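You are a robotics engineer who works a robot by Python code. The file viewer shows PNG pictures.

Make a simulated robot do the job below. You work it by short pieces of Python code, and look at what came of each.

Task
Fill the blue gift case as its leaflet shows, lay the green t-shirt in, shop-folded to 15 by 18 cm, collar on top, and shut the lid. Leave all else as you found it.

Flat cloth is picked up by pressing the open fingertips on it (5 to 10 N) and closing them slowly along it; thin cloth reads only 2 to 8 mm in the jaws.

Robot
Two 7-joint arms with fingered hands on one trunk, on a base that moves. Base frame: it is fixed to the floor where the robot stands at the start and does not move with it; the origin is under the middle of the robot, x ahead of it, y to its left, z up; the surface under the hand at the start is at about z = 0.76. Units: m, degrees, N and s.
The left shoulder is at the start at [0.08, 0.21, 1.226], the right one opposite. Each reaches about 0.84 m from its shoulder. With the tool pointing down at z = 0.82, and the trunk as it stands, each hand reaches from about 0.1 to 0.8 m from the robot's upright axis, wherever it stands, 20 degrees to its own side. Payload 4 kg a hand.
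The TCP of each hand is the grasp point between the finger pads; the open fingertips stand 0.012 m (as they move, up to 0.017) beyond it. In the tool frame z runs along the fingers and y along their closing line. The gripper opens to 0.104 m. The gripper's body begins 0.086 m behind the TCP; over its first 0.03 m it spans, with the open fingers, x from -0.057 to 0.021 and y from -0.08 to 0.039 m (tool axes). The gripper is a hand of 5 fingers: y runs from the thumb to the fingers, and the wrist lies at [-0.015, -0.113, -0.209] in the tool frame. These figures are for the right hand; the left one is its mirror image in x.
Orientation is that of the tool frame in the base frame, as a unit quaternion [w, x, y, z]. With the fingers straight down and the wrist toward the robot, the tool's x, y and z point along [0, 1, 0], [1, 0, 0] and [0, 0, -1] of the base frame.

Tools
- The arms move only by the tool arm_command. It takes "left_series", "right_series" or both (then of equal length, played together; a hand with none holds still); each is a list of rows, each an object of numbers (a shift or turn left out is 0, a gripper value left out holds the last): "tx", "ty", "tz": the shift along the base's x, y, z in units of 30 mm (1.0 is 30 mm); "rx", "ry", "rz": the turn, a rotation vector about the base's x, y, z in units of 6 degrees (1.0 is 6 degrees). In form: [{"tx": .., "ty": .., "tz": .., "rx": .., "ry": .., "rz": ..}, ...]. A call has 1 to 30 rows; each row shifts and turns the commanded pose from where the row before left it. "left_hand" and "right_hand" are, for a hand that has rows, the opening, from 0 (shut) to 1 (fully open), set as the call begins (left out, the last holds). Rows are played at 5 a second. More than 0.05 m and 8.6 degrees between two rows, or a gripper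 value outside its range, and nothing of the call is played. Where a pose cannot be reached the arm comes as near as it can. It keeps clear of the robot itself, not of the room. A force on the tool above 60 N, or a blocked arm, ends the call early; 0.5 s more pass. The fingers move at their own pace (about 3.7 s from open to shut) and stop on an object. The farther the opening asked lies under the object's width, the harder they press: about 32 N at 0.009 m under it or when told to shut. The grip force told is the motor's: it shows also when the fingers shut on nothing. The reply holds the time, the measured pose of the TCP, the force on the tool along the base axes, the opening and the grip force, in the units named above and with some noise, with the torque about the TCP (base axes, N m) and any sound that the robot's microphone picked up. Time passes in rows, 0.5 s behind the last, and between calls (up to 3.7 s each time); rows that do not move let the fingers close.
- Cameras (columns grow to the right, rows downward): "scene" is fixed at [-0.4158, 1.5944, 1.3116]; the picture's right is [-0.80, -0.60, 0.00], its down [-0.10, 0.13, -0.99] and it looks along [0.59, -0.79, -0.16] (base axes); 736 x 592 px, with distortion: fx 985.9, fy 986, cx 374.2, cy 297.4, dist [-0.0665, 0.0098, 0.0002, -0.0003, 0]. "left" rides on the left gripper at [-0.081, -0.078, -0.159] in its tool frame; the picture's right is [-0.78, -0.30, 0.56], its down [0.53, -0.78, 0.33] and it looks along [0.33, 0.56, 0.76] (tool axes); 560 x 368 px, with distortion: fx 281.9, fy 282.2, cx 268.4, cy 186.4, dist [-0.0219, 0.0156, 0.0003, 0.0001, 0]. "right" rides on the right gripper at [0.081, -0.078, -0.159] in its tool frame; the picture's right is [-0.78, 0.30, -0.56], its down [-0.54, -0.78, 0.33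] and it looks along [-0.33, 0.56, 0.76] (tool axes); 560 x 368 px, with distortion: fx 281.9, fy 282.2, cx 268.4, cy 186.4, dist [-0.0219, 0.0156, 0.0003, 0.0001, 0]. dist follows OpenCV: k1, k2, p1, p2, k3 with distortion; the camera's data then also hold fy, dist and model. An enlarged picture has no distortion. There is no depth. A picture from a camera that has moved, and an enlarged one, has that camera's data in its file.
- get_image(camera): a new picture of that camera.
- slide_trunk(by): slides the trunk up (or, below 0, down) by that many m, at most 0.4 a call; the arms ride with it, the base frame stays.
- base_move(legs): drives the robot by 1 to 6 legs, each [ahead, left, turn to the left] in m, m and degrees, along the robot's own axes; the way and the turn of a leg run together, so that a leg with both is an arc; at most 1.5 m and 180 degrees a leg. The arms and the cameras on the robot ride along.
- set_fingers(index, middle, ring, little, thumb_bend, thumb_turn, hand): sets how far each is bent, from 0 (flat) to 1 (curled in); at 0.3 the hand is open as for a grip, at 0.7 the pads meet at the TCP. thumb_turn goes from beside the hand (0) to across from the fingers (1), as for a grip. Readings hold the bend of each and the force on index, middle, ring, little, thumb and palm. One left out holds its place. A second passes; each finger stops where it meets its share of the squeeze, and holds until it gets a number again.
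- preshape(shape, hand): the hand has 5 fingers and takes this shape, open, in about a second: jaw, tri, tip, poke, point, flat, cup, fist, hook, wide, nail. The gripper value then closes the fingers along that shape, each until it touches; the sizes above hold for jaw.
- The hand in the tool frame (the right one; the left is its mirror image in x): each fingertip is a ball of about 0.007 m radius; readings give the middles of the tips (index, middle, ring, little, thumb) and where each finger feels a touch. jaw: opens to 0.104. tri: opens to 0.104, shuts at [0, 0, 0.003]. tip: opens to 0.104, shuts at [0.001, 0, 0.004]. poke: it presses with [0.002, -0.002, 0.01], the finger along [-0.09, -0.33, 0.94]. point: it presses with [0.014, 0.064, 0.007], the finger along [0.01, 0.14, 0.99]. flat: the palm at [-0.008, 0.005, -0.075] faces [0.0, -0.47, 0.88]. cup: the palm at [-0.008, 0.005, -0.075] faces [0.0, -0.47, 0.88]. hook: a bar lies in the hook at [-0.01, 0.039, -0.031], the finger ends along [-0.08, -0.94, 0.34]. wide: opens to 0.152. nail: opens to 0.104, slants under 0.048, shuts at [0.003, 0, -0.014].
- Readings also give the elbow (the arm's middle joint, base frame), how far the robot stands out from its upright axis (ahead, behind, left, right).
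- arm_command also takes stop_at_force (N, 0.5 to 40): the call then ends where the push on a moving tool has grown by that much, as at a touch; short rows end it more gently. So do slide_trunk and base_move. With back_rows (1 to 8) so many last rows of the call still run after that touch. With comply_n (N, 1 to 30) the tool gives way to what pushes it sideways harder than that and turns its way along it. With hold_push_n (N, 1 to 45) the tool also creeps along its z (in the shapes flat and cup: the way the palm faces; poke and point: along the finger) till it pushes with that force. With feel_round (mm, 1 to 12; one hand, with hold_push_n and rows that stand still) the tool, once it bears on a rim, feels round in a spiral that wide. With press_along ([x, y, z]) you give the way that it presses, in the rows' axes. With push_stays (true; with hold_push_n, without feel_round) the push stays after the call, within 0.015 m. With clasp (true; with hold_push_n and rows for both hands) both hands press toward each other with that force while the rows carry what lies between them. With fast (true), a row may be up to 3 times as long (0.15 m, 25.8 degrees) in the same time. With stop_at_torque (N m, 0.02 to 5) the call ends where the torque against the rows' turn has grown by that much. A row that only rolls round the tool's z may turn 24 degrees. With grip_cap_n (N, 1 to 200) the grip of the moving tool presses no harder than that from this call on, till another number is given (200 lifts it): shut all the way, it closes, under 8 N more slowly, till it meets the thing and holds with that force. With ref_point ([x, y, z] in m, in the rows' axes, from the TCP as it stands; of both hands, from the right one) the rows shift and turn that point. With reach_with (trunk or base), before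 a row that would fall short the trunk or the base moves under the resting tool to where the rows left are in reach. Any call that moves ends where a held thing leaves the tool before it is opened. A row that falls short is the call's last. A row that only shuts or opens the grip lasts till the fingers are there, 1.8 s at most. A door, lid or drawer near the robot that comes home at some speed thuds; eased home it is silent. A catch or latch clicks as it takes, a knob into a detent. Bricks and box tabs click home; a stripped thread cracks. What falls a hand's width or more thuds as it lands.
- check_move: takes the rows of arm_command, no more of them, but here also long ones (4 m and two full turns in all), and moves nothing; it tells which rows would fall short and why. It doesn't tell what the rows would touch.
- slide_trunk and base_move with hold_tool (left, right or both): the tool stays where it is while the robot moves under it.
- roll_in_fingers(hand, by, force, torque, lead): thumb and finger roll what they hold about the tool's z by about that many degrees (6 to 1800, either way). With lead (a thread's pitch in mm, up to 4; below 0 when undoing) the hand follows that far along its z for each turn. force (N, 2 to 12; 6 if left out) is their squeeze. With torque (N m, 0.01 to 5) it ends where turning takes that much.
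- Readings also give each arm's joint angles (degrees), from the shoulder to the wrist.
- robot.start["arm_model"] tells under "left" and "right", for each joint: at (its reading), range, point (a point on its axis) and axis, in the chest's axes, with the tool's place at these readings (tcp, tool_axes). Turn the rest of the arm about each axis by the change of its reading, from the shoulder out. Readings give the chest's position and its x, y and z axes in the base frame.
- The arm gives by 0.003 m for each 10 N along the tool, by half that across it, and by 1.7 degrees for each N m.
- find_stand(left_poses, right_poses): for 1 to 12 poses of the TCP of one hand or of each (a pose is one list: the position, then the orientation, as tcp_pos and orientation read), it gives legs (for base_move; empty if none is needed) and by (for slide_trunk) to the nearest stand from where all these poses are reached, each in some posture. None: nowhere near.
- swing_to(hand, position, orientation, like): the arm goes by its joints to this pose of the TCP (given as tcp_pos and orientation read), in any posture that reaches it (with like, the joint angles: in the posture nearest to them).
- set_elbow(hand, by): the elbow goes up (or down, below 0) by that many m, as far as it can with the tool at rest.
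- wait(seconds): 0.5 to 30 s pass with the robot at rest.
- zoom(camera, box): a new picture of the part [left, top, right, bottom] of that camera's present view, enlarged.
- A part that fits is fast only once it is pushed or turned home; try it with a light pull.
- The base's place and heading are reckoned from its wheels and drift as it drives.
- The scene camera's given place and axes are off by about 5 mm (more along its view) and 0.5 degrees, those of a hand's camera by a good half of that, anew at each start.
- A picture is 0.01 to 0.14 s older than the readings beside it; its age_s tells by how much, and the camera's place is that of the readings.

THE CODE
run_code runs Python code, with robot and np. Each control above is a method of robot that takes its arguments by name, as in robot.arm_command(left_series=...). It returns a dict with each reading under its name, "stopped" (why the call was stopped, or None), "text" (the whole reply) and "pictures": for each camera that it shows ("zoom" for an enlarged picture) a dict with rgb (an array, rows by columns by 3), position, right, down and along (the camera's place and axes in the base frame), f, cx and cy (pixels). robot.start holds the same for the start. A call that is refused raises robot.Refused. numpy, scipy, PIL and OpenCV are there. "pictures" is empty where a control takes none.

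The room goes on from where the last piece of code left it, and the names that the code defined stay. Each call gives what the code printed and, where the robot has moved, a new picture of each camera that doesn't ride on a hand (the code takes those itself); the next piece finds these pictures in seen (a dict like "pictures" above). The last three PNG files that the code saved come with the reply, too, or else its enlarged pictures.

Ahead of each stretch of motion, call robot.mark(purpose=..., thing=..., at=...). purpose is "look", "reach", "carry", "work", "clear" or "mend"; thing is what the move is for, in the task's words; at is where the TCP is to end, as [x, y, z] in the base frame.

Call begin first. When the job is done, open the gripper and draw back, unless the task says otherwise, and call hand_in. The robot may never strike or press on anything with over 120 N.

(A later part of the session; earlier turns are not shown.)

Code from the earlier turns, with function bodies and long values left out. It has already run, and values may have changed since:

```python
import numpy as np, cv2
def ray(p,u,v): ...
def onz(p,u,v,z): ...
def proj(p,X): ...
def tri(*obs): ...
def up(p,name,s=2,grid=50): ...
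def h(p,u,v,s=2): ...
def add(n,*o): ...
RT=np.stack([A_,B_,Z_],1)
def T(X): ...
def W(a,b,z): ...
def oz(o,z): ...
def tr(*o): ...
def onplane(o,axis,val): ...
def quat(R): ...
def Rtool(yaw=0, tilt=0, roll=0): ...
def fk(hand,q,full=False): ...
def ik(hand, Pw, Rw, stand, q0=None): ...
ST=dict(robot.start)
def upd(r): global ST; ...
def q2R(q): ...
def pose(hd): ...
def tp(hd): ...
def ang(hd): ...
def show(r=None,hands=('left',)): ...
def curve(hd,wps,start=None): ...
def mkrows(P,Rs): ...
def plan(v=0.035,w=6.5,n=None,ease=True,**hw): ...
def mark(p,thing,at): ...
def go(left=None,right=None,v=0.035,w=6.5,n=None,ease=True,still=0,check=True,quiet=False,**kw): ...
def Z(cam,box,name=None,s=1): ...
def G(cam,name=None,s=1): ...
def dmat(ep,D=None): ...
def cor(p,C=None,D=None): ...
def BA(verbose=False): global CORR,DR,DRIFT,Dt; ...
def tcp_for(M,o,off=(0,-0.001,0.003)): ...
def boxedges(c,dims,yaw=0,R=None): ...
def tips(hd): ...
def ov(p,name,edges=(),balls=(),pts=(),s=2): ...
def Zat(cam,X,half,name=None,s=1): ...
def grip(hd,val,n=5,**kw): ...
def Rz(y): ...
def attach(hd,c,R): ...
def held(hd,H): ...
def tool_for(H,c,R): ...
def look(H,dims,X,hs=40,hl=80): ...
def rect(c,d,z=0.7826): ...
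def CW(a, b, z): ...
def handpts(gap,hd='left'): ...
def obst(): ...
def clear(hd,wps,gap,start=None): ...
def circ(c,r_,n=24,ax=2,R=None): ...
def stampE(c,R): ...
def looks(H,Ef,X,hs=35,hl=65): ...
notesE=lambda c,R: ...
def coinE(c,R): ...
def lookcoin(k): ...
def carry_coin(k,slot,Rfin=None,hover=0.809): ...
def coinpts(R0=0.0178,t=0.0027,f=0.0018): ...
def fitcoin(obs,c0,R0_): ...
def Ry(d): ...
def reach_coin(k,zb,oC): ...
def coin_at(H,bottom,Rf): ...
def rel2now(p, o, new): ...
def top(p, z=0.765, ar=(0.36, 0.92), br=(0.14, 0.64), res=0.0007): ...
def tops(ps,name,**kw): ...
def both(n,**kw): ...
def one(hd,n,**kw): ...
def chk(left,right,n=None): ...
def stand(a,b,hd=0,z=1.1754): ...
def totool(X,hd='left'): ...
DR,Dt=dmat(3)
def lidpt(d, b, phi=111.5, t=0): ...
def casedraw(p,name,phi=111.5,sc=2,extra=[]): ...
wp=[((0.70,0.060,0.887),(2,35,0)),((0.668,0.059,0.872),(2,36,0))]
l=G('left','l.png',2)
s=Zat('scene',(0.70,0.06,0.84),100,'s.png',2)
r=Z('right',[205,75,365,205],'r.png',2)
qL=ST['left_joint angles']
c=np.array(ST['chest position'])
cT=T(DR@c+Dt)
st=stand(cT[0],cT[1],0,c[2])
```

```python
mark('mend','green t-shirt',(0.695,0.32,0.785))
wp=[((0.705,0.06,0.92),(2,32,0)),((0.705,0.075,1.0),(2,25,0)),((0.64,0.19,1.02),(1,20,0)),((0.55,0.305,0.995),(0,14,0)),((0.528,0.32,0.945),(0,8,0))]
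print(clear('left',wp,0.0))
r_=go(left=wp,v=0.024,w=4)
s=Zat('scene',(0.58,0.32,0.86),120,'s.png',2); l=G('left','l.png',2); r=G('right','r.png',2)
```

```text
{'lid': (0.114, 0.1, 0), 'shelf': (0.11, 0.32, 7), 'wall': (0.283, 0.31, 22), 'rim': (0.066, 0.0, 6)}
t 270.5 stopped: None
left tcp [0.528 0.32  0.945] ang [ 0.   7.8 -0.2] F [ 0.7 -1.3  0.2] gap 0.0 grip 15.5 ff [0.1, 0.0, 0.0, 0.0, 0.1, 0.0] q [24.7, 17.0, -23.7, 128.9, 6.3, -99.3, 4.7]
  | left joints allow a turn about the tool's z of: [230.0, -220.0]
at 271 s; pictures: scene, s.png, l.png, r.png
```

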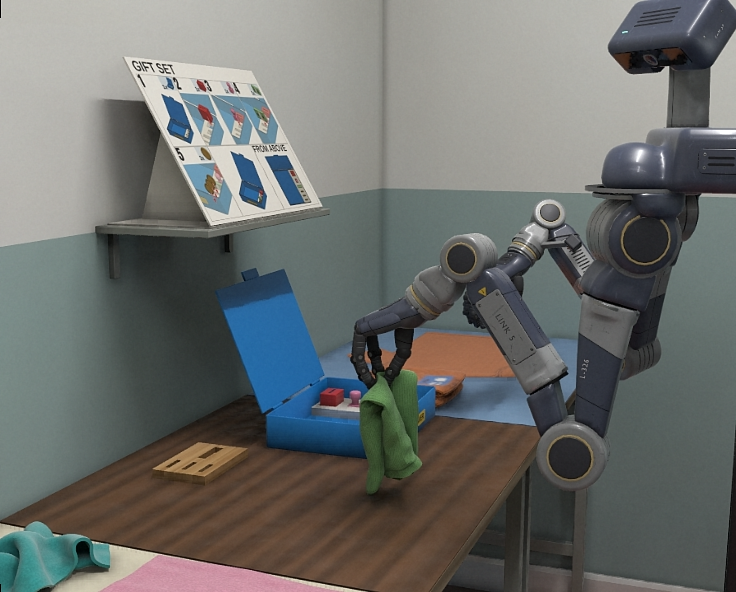

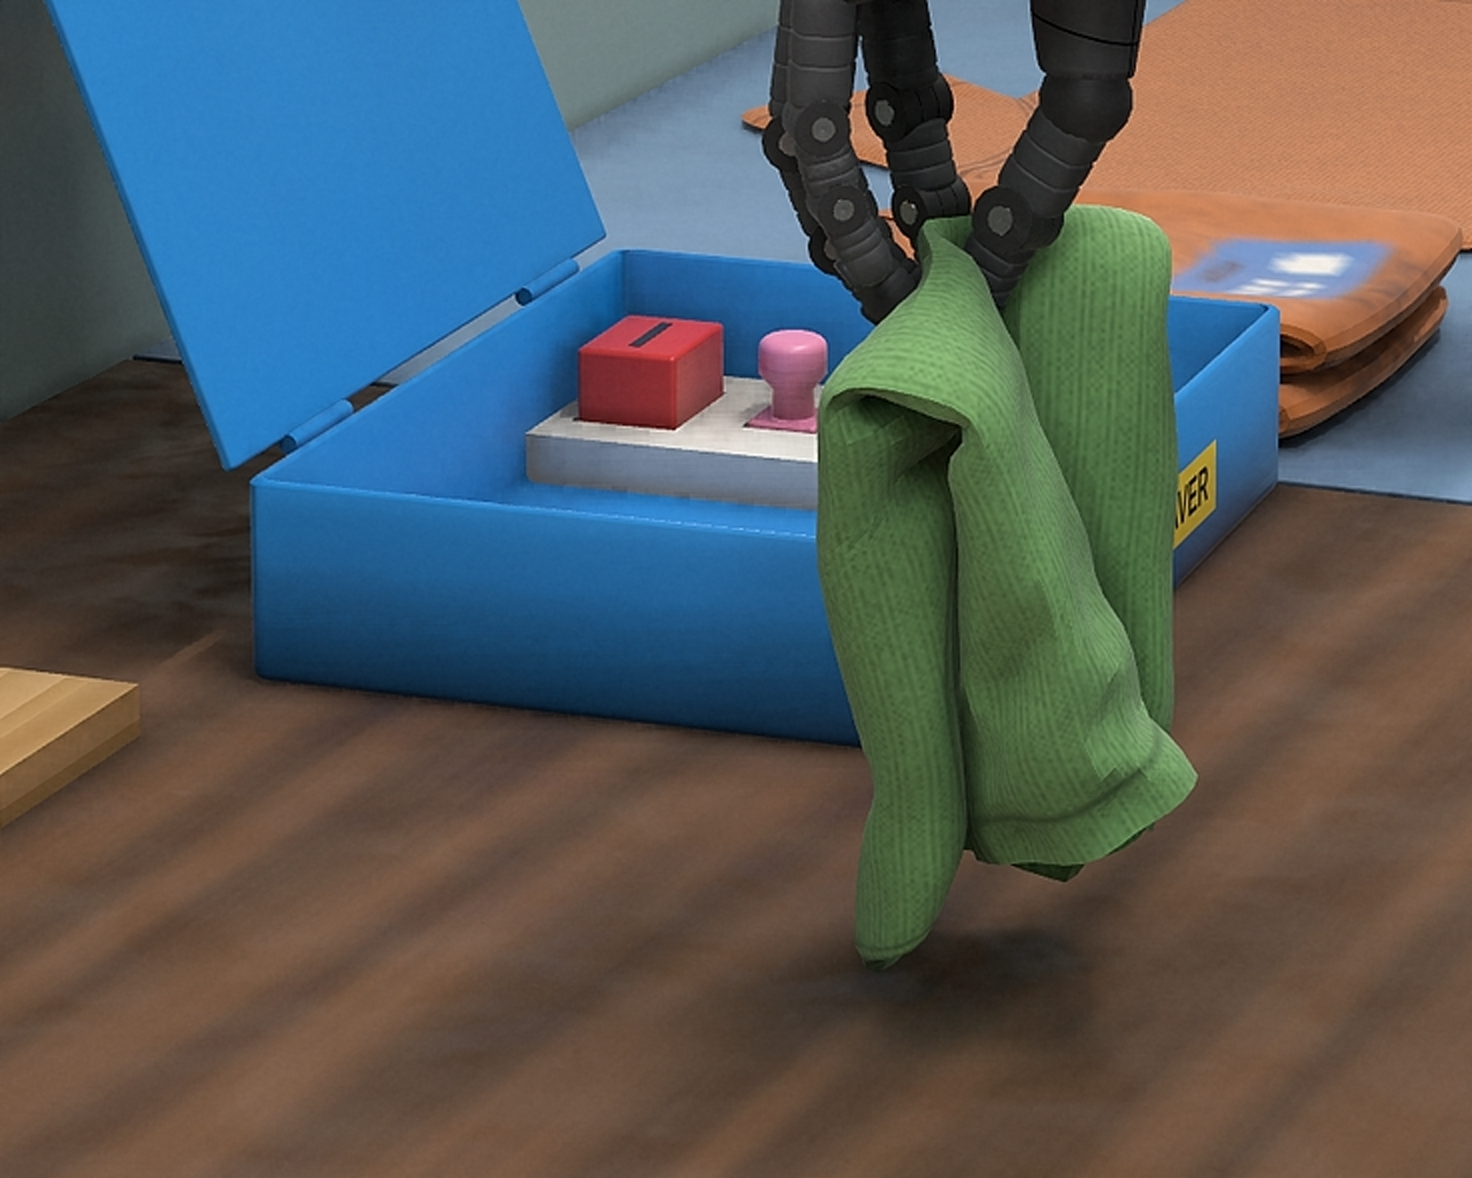

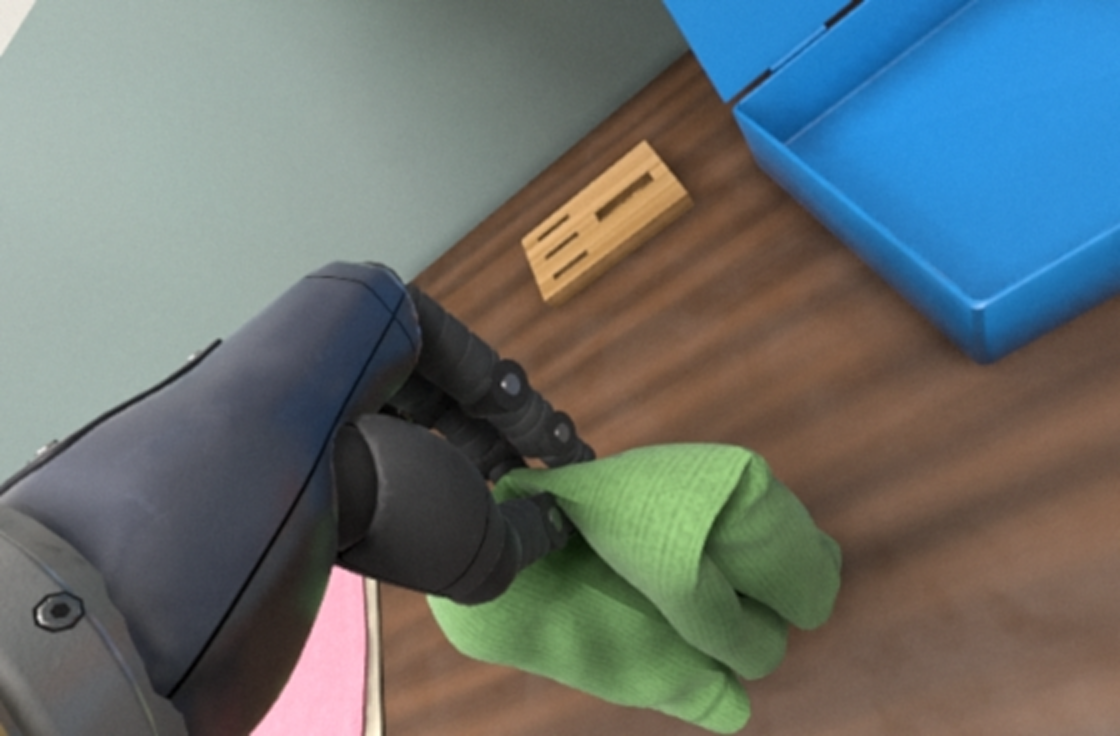

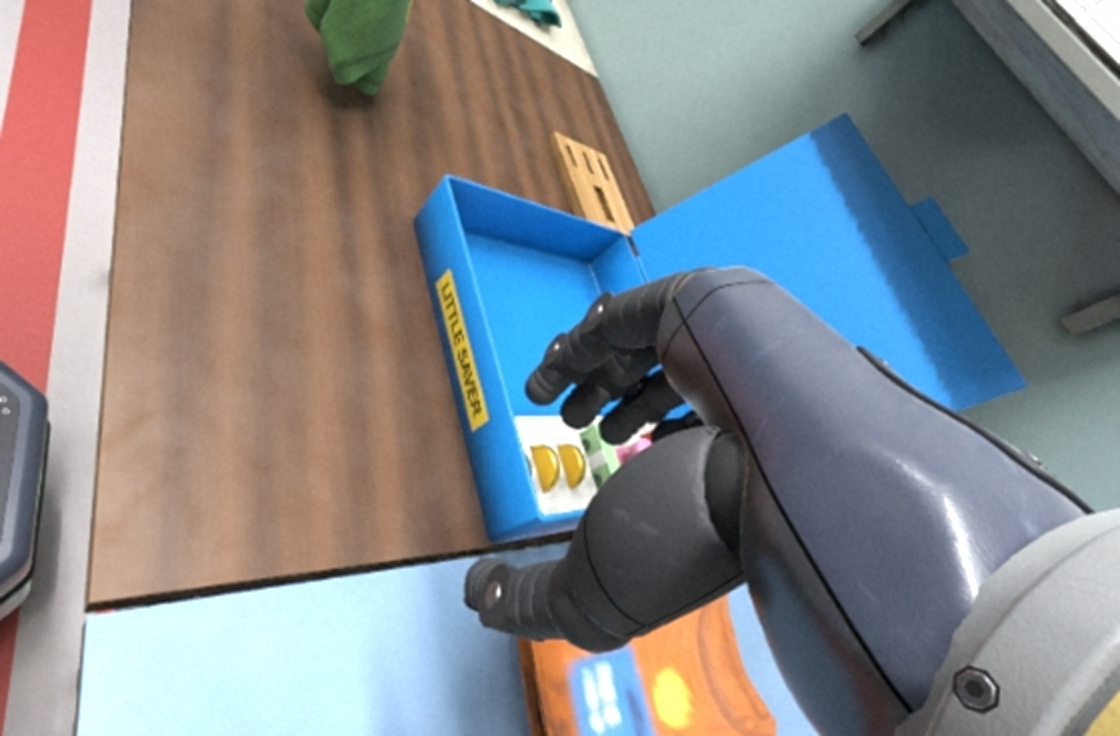

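```python
wp=[((0.538,0.32,0.927),(0,5,0)),((0.578,0.32,0.915),(0,0,0)),((0.632,0.32,0.885),(0,-6,0)),((0.678,0.32,0.84),(0,-10,0)),((0.705,0.32,0.79),(0,-12,0))]
r_=go(left=wp,v=0.016,w=4)
s=Zat('scene',(0.62,0.32,0.81),110,'s.png',2); l=G('left','l.png',2); r=G('right','r.png',2)
```

```text
t 275.5 stopped: None
left tcp [0.705 0.32  0.79 ] ang [ -0.3 -12.3   0. ] F [ 0.5 -0.1 -1.5] gap 0.0 grip 15.6 ff [0.0, 0.0, 0.1, 0.1, 0.1, 0.1] q [13.6, 42.6, -23.0, 61.8, 12.7, -76.9, 6.8]
  | left joints allow a turn about the tool's z of: [70.0, -80.0]
at 276 s; pictures: scene, s.png, l.png, r.png
```

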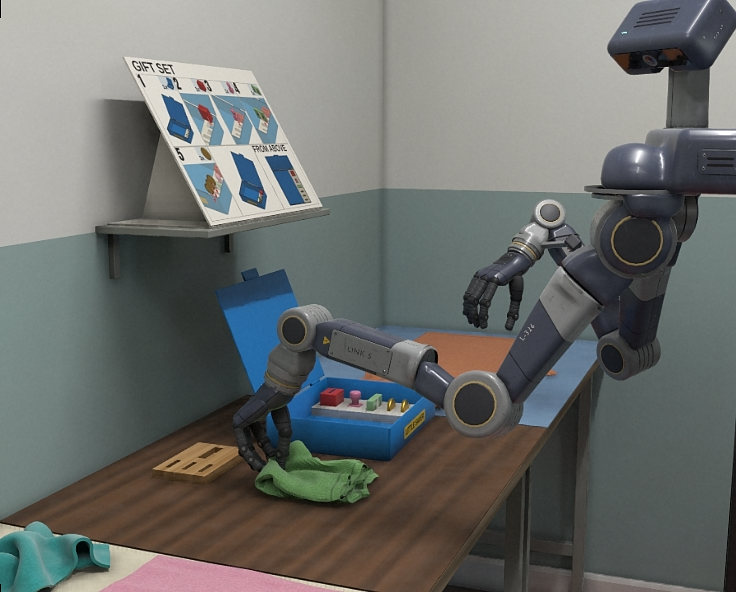

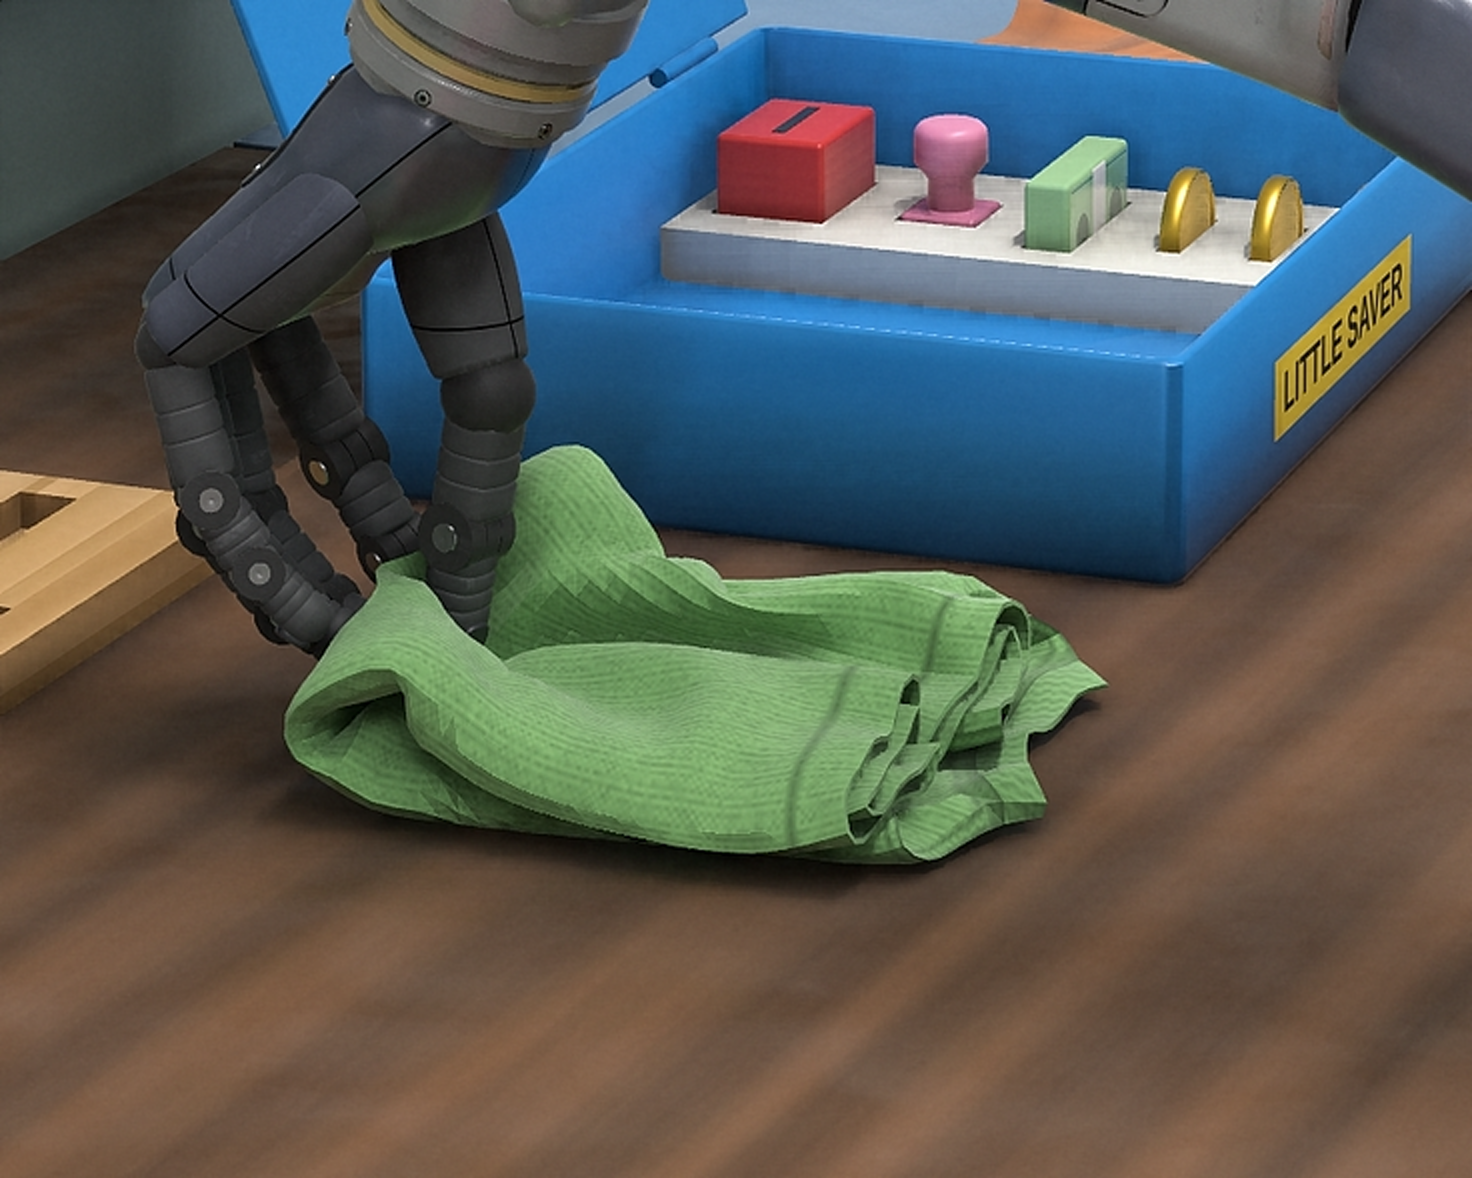

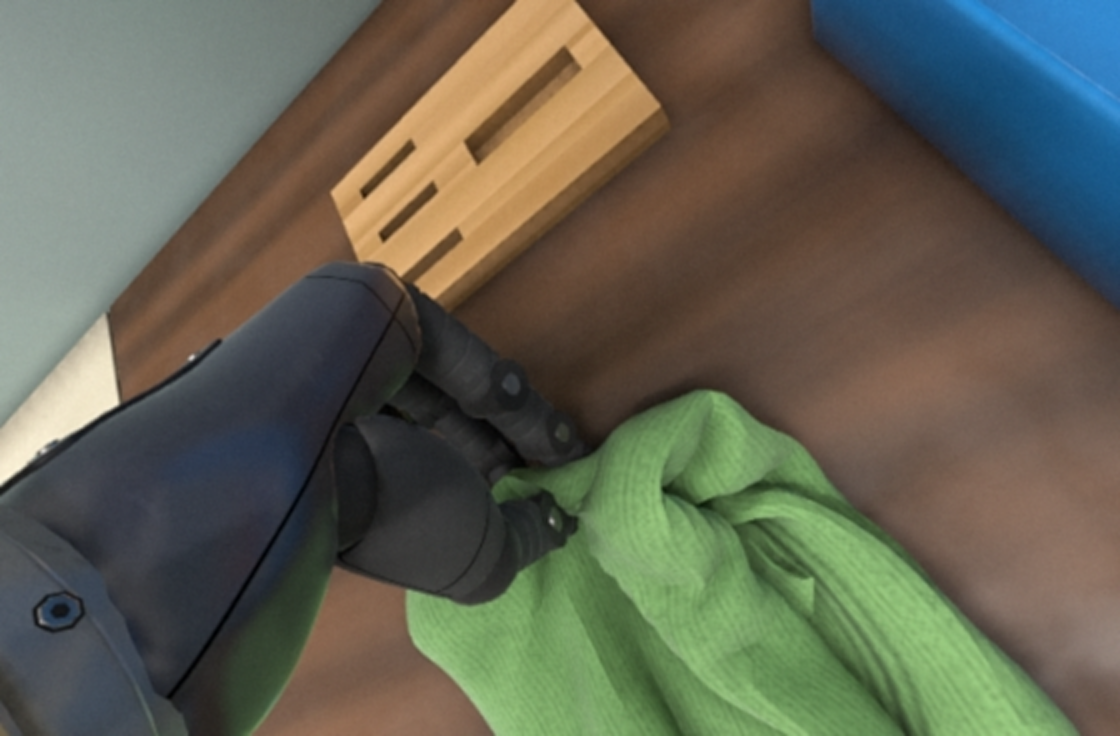

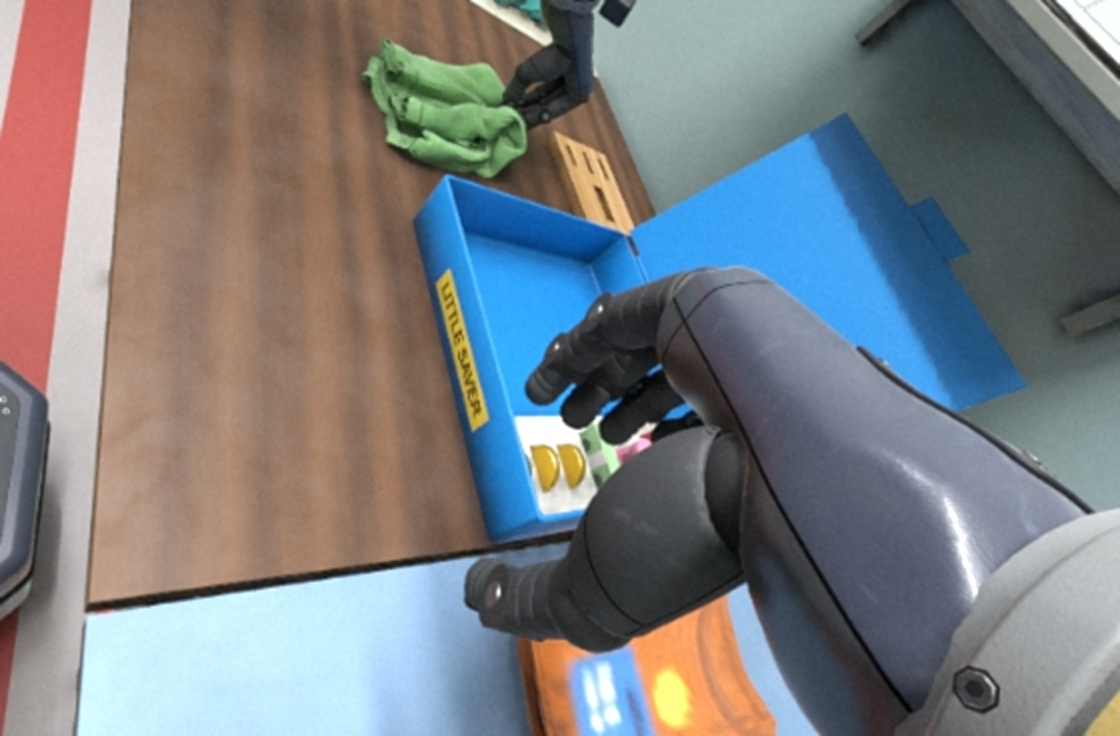

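```python
wp=[((0.722,0.32,0.786),(0,-10,0)),((0.742,0.322,0.80),(-3,-6,-2)),((0.735,0.35,0.86),(-14,-2,-8))]
r_=go(left=wp,n=12,left_hand=0.43)
s=Zat('scene',(0.62,0.32,0.81),110,'s.png',2); l=G('left','l.png',2); r=Z('right',[150,0,310,105],'r.png',2)
```

```text
t 278.3 stopped: None
left tcp [0.734 0.35  0.86 ] ang [-13.9  -1.7  -8. ] F [ 0.7  0.5 -2.7] gap 0.0446 grip 0.0 ff [0.1, 0.0, 0.0, 0.0, 0.1, 0.0] q [20.3, 47.4, -17.1, 62.6, 30.2, -76.3, -14.7]
  | left joints allow a turn about the tool's z of: [60.0, -110.0]
at 278 s; pictures: scene, s.png, l.png, r.png
```

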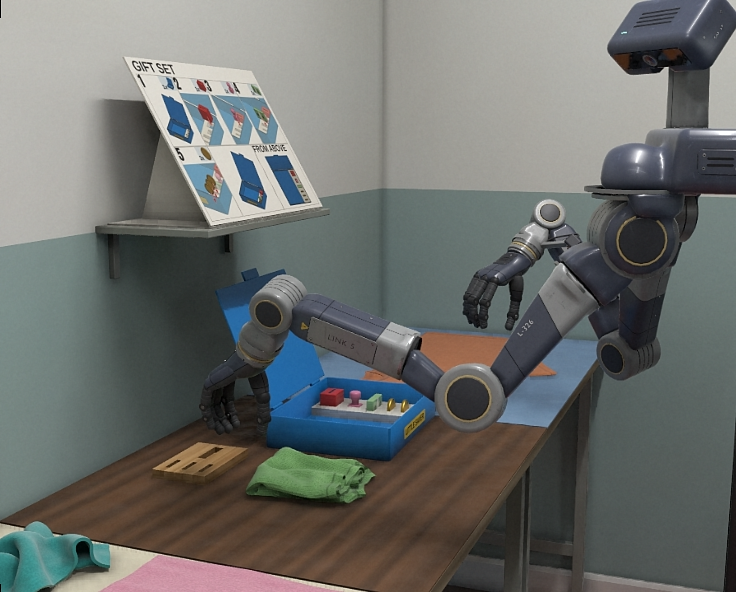

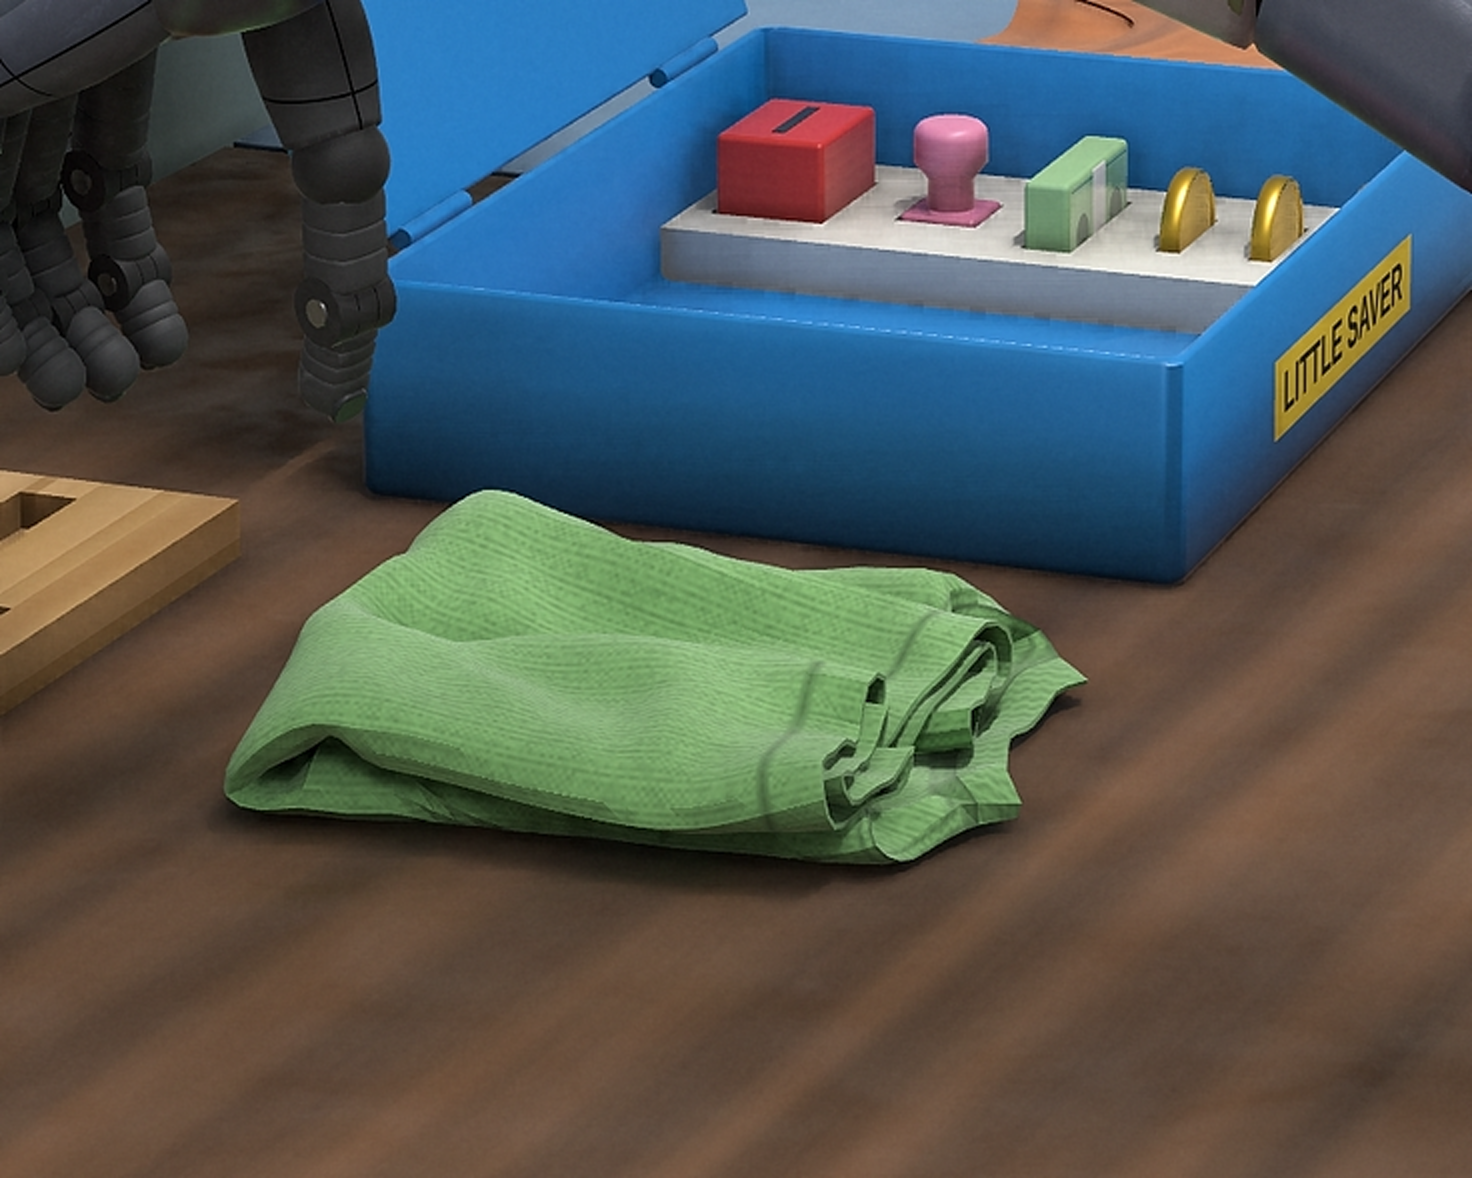

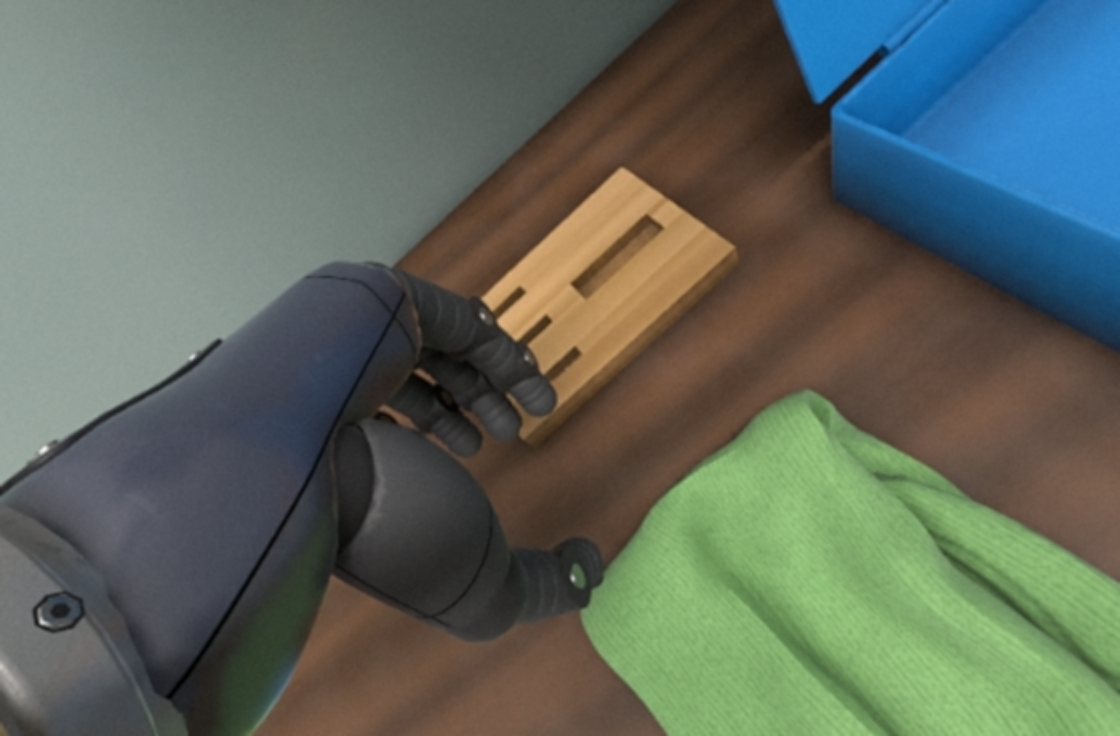

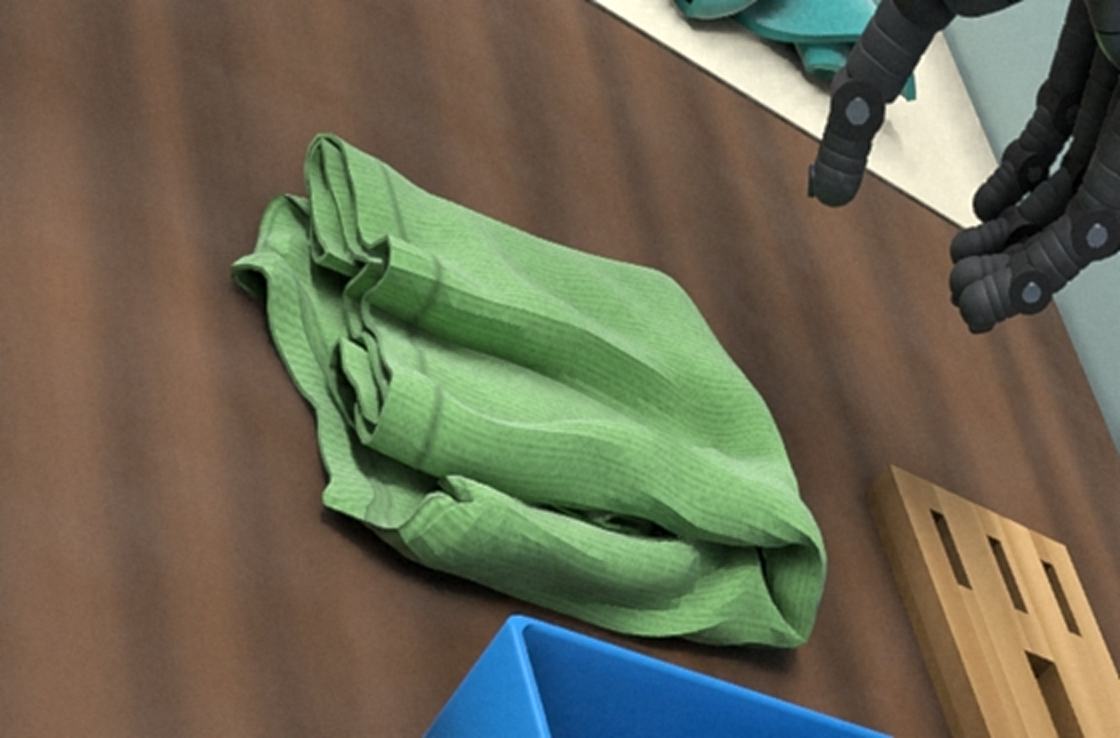

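```python
tops([l,r,s],'t.png',z=0.775,ar=(0.50,0.78),br=(0.20,0.44),res=0.0005)
print('foldL',tr(h(s,226,785),h(r,662,272)), 'foldR',oz(h(r,806,643),0.765),oz(h(l,808,390),0.78),oz(h(l,808,390),0.79))
print('tipL',tr(h(s,1021,805),h(r,233,268)),'tipR',tr(h(s,1086,681),h(r,324,500)))
print('shoulderL',tr(h(s,903,858),h(r,275,200)),'hemL',tr(h(s,835,825),h(r,322,136)),'hemR',tr(h(s,1008,645),h(r,368,440)))
```

```text
foldL (array([0.707, 0.411, 0.783]), [0.0007, 0.0007]) foldR [0.743 0.27  0.765] [0.725 0.252 0.78 ] [0.722 0.255 0.79 ]
tipL (array([0.547, 0.327, 0.77 ]), [0.0004, 0.0004]) tipR (array([0.562, 0.245, 0.769]), [0.0001, 0.0001])
shoulderL (array([0.562, 0.365, 0.77 ]), [0.0026, 0.0026]) hemL (array([0.572, 0.383, 0.784]), [0.0038, 0.0038]) hemR (array([0.574, 0.262, 0.781]), [0.0018, 0.0018])
at 278 s; pictures: t.png
```

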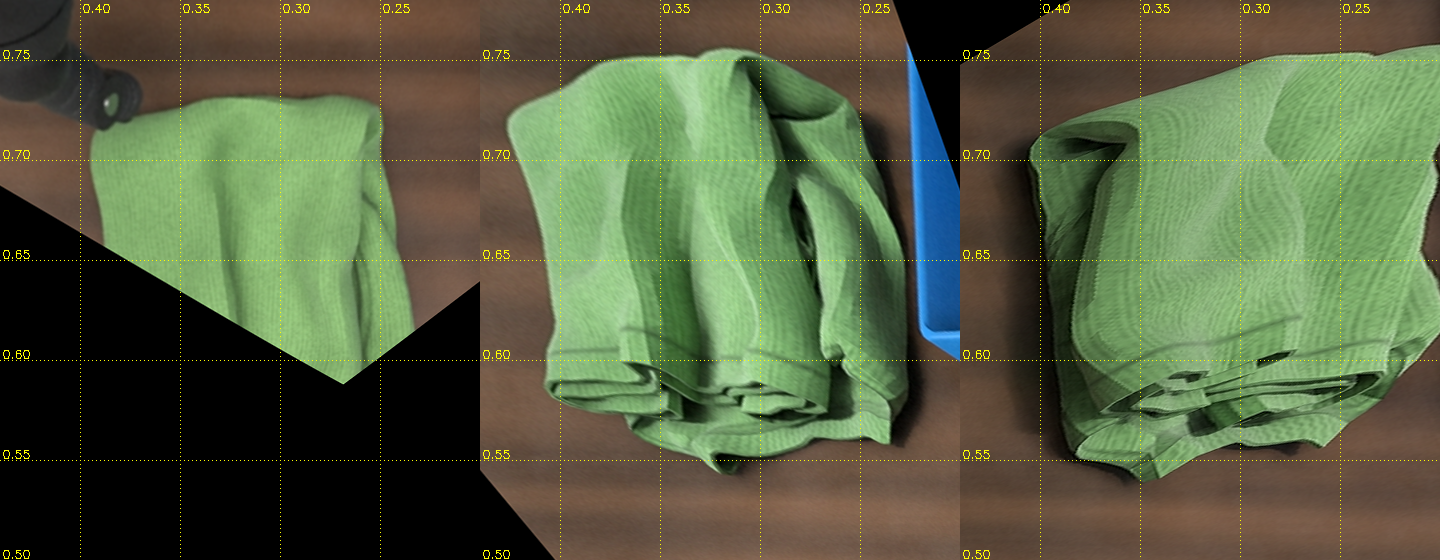

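```python
def pinchposes(dy,ro,z,ti=1,psi=6,thL=(0.683,0.372),thR=(0.693,0.281),g=0.031):
    out={}
    for hd,th,sg in (('left',thL,-1),('right',thR,1)):
        an=(psi+sg*dy,ti,sg*ro); R=RT.T@Rtool(*an); off=R@np.array([0,-g,0.003])
        out[hd]=((th[0]-off[0],th[1]-off[1],z),an)
    return out
def camsep(L,Rr):
    c=[np.array(p)+RT.T@Rtool(*an)@np.array([sx*0.081,-0.078,-0.159]) for (p,an),sx in ((L,-1),(Rr,1))]
    return np.linalg.norm(c[0]-c[1])
for dy,ro in [(15,25),(15,22),(12,20),(20,15),(22,12),(10,15)]:
    o=pinchposes(dy,ro,0.78); o2=pinchposes(dy,ro,0.83)
    rows=plan(0.035,6.5,None,True,left=[o2['left'],o2['left'],o['left']] if False else [((0.72,0.37,0.86),o['left'][1]),o2['left'],o['left']],right=[((0.58,0.12,0.94),(35,10,12)),o2['right'],o['right']])
    c=robot.check_move(**rows)
    print(dy,ro,np.round(o['left'][0],3),np.round(o['right'][0],3),'cam',round(camsep(o['left'],o['right']),3),c['text'][:400])
```

```text
15 25 [0.714 0.368 0.78 ] [0.722 0.291 0.78 ] cam 0.108 every row is in reach
left fingertips at the last pose, as now bent (base frame): [[0.622, 0.54, 0.779], [0.62, 0.555, 0.772], [0.619, 0.572, 0.769], [0.619, 0.59, 0.773], [0.561, 0.539, 0.776]]
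right fingertips at the last pose, as now bent (base frame): [[0.645, 0.499, 0.78], [0.654, 0.486, 0.773], [0.664, 0.473, 0.77], [0.677, 0.459, 0.774], [0.59, 0.451, 0.777]]
15 22 [0.714 0.368 0.78 ] [0.722 0.291 0.78 ] cam 0.09 every row is in reach
left fingertips at the last pose, as now bent (base frame): [[0.622, 0.54, 0.779], [0.619, 0.556, 0.772], [0.619, 0.572, 0.77], [0.618, 0.59, 0.775], [0.561, 0.539, 0.776]]
right fingertips at the last pose, as now bent (base frame): [[0.645, 0.499, 0.78], [0.654, 0.486, 0.773], [0.664, 0.473, 0.771], [0.677, 0.459, 0.776], [0.589, 0.451, 0.777]]
12 20 [0.714 0.37  0.78 ] [0.723 0.29  0.78 ] cam 0.072 every row is in reach
left fingertips at the last pose, as now bent (base frame): [[0.622, 0.543, 0.778], [0.618, 0.558, 0.772], [0.617, 0.575, 0.771], [0.615, 0.593, 0.777], [0.561, 0.539, 0.776]]
right fingertips at the last pose, as now bent (base frame): [[0.647, 0.496, 0.779], [0.656, 0.483, 0.773], [0.665, 0.469, 0.772], [0.677, 0.455, 0.778], [0.589, 0.451, 0.777]]
20 15 [0.713 0.365 0.78 ] [0.721 0.294 0.78 ] cam 0.058 every row is in reach
left fingertips at the last pose, as now bent (base frame): [[0.622, 0.534, 0.778], [0.621, 0.551, 0.773], [0.621, 0.567, 0.773], [0.623, 0.585, 0.781], [0.561, 0.539, 0.776]]
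right fingertips at the last pose, as now bent (base frame): [[0.641, 0.503, 0.778], [0.652, 0.491, 0.774], [0.663, 0.479, 0.774], [0.676, 0.466, 0.781], [0.59, 0.45, 0.777]]
22 12 [0.713 0.364 0.78 ] [0.721 0.295 0.78 ] cam 0.045 every row is in reach
left fingertips at the last pose, as now bent (base frame): [[0.622, 0.532, 0.777], [0.621, 0.549, 0.774], [0.622, 0.565, 0.775], [0.624, 0.583, 0.783], [0.561, 0.539, 0.776]]
right fingertips at the last pose, as now bent (base frame): [[0.639, 0.505, 0.778], [0.65, 0.493, 0.775], [0.662, 0.481, 0.775], [0.675, 0.469, 0.784], [0.59, 0.45, 0.777]]
10 15 [0.714 0.371 0.78 ] [0.723 0.289 0.78 ] cam 0.037 every row is in reach
left fingertips at the last pose, as now bent (base frame): [[0.622, 0.545, 0.778], [0.618, 0.561, 0.773], [0.615, 0.577, 0.773], [0.614, 0.595, 0.781], [0.561, 0.539, 0.776]]
right fingertips at the last pose, as now bent (base frame): [[0.648, 0.495, 0.778], [0.657, 0.481, 0.774], [0.666, 0.467, 0.774], [0.677, 0.452, 0.781], [0.589, 0.451, 0.776]]
at 278 s; pictures: scene
```

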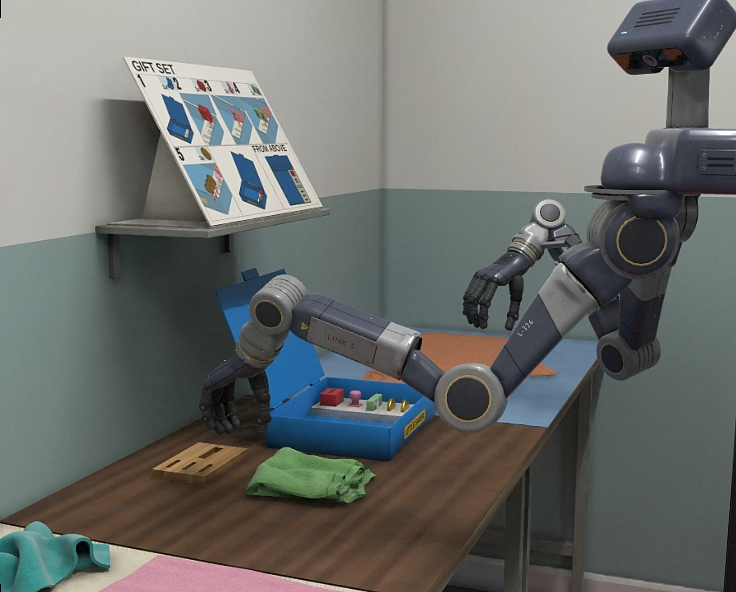

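```python
o=pinchposes(18,18,0.825,ti=2,g=0.030); print(o,camsep(o['left'],o['right']))
mark('reach','green t-shirt',(0.713,0.367,0.777))
L=o['left']; Rr=o['right']
wr=[((0.56,0.08,0.945),(40,12,8)),((0.685,0.255,0.89),(27,5,16)),Rr]
wl=[((0.725,0.362,0.858),(-13,0,-14)),((0.715,0.367,0.85),L[1]),L]
print(clear('right',wr,0.045))
r_=go(left=wl,right=wr,right_hand=0.43,v=0.038)
s=Zat('scene',(0.66,0.32,0.85),130,'s.png',2); l=G('left','l.png',2); r=G('right','r.png',2)
```

```text
{'left': ((np.float64(0.7124218986802014), np.float64(0.3666939442322907), 0.825), (-12, 2, -18)), 'right': ((np.float64(0.7206757685768342), np.float64(0.29230726242021415), 0.825), (24, 2, 18))} 0.07374949769243416
{'lid': (0.076, 1.0, 17), 'shelf': (0.148, 0.95, 29), 'wall': (0.222, 1.0, 17), 'rim': (0.075, 0.98, 27)}
t 283.1 stopped: None
left tcp [0.712 0.367 0.825] ang [-11.9   1.9 -17.8] F [ 0.7 -0.7 -1.9] gap 0.0446 grip 0.0 ff [0.0, 0.0, 0.0, 0.0, 0.1, 0.0] q [25.5, 40.2, -13.7, 63.5, 39.4, -72.8, -20.3]
right tcp [0.721 0.293 0.825] ang [23.9  2.  17.8] F [ 0.7 -0.3  1.1] gap 0.0444 grip 0.1 ff [0.0, 0.0, 0.1, 0.0, 0.0, 0.1] q [-19.3, 60.7, -37.6, 32.3, 38.5, -45.3, 17.5]
  | left joints allow a turn about the tool's z of: [60.0, -120.0]
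  | right joints allow a turn about the tool's z of: [50.0, -30.0]
at 283 s; pictures: scene, s.png, l.png, r.png
```

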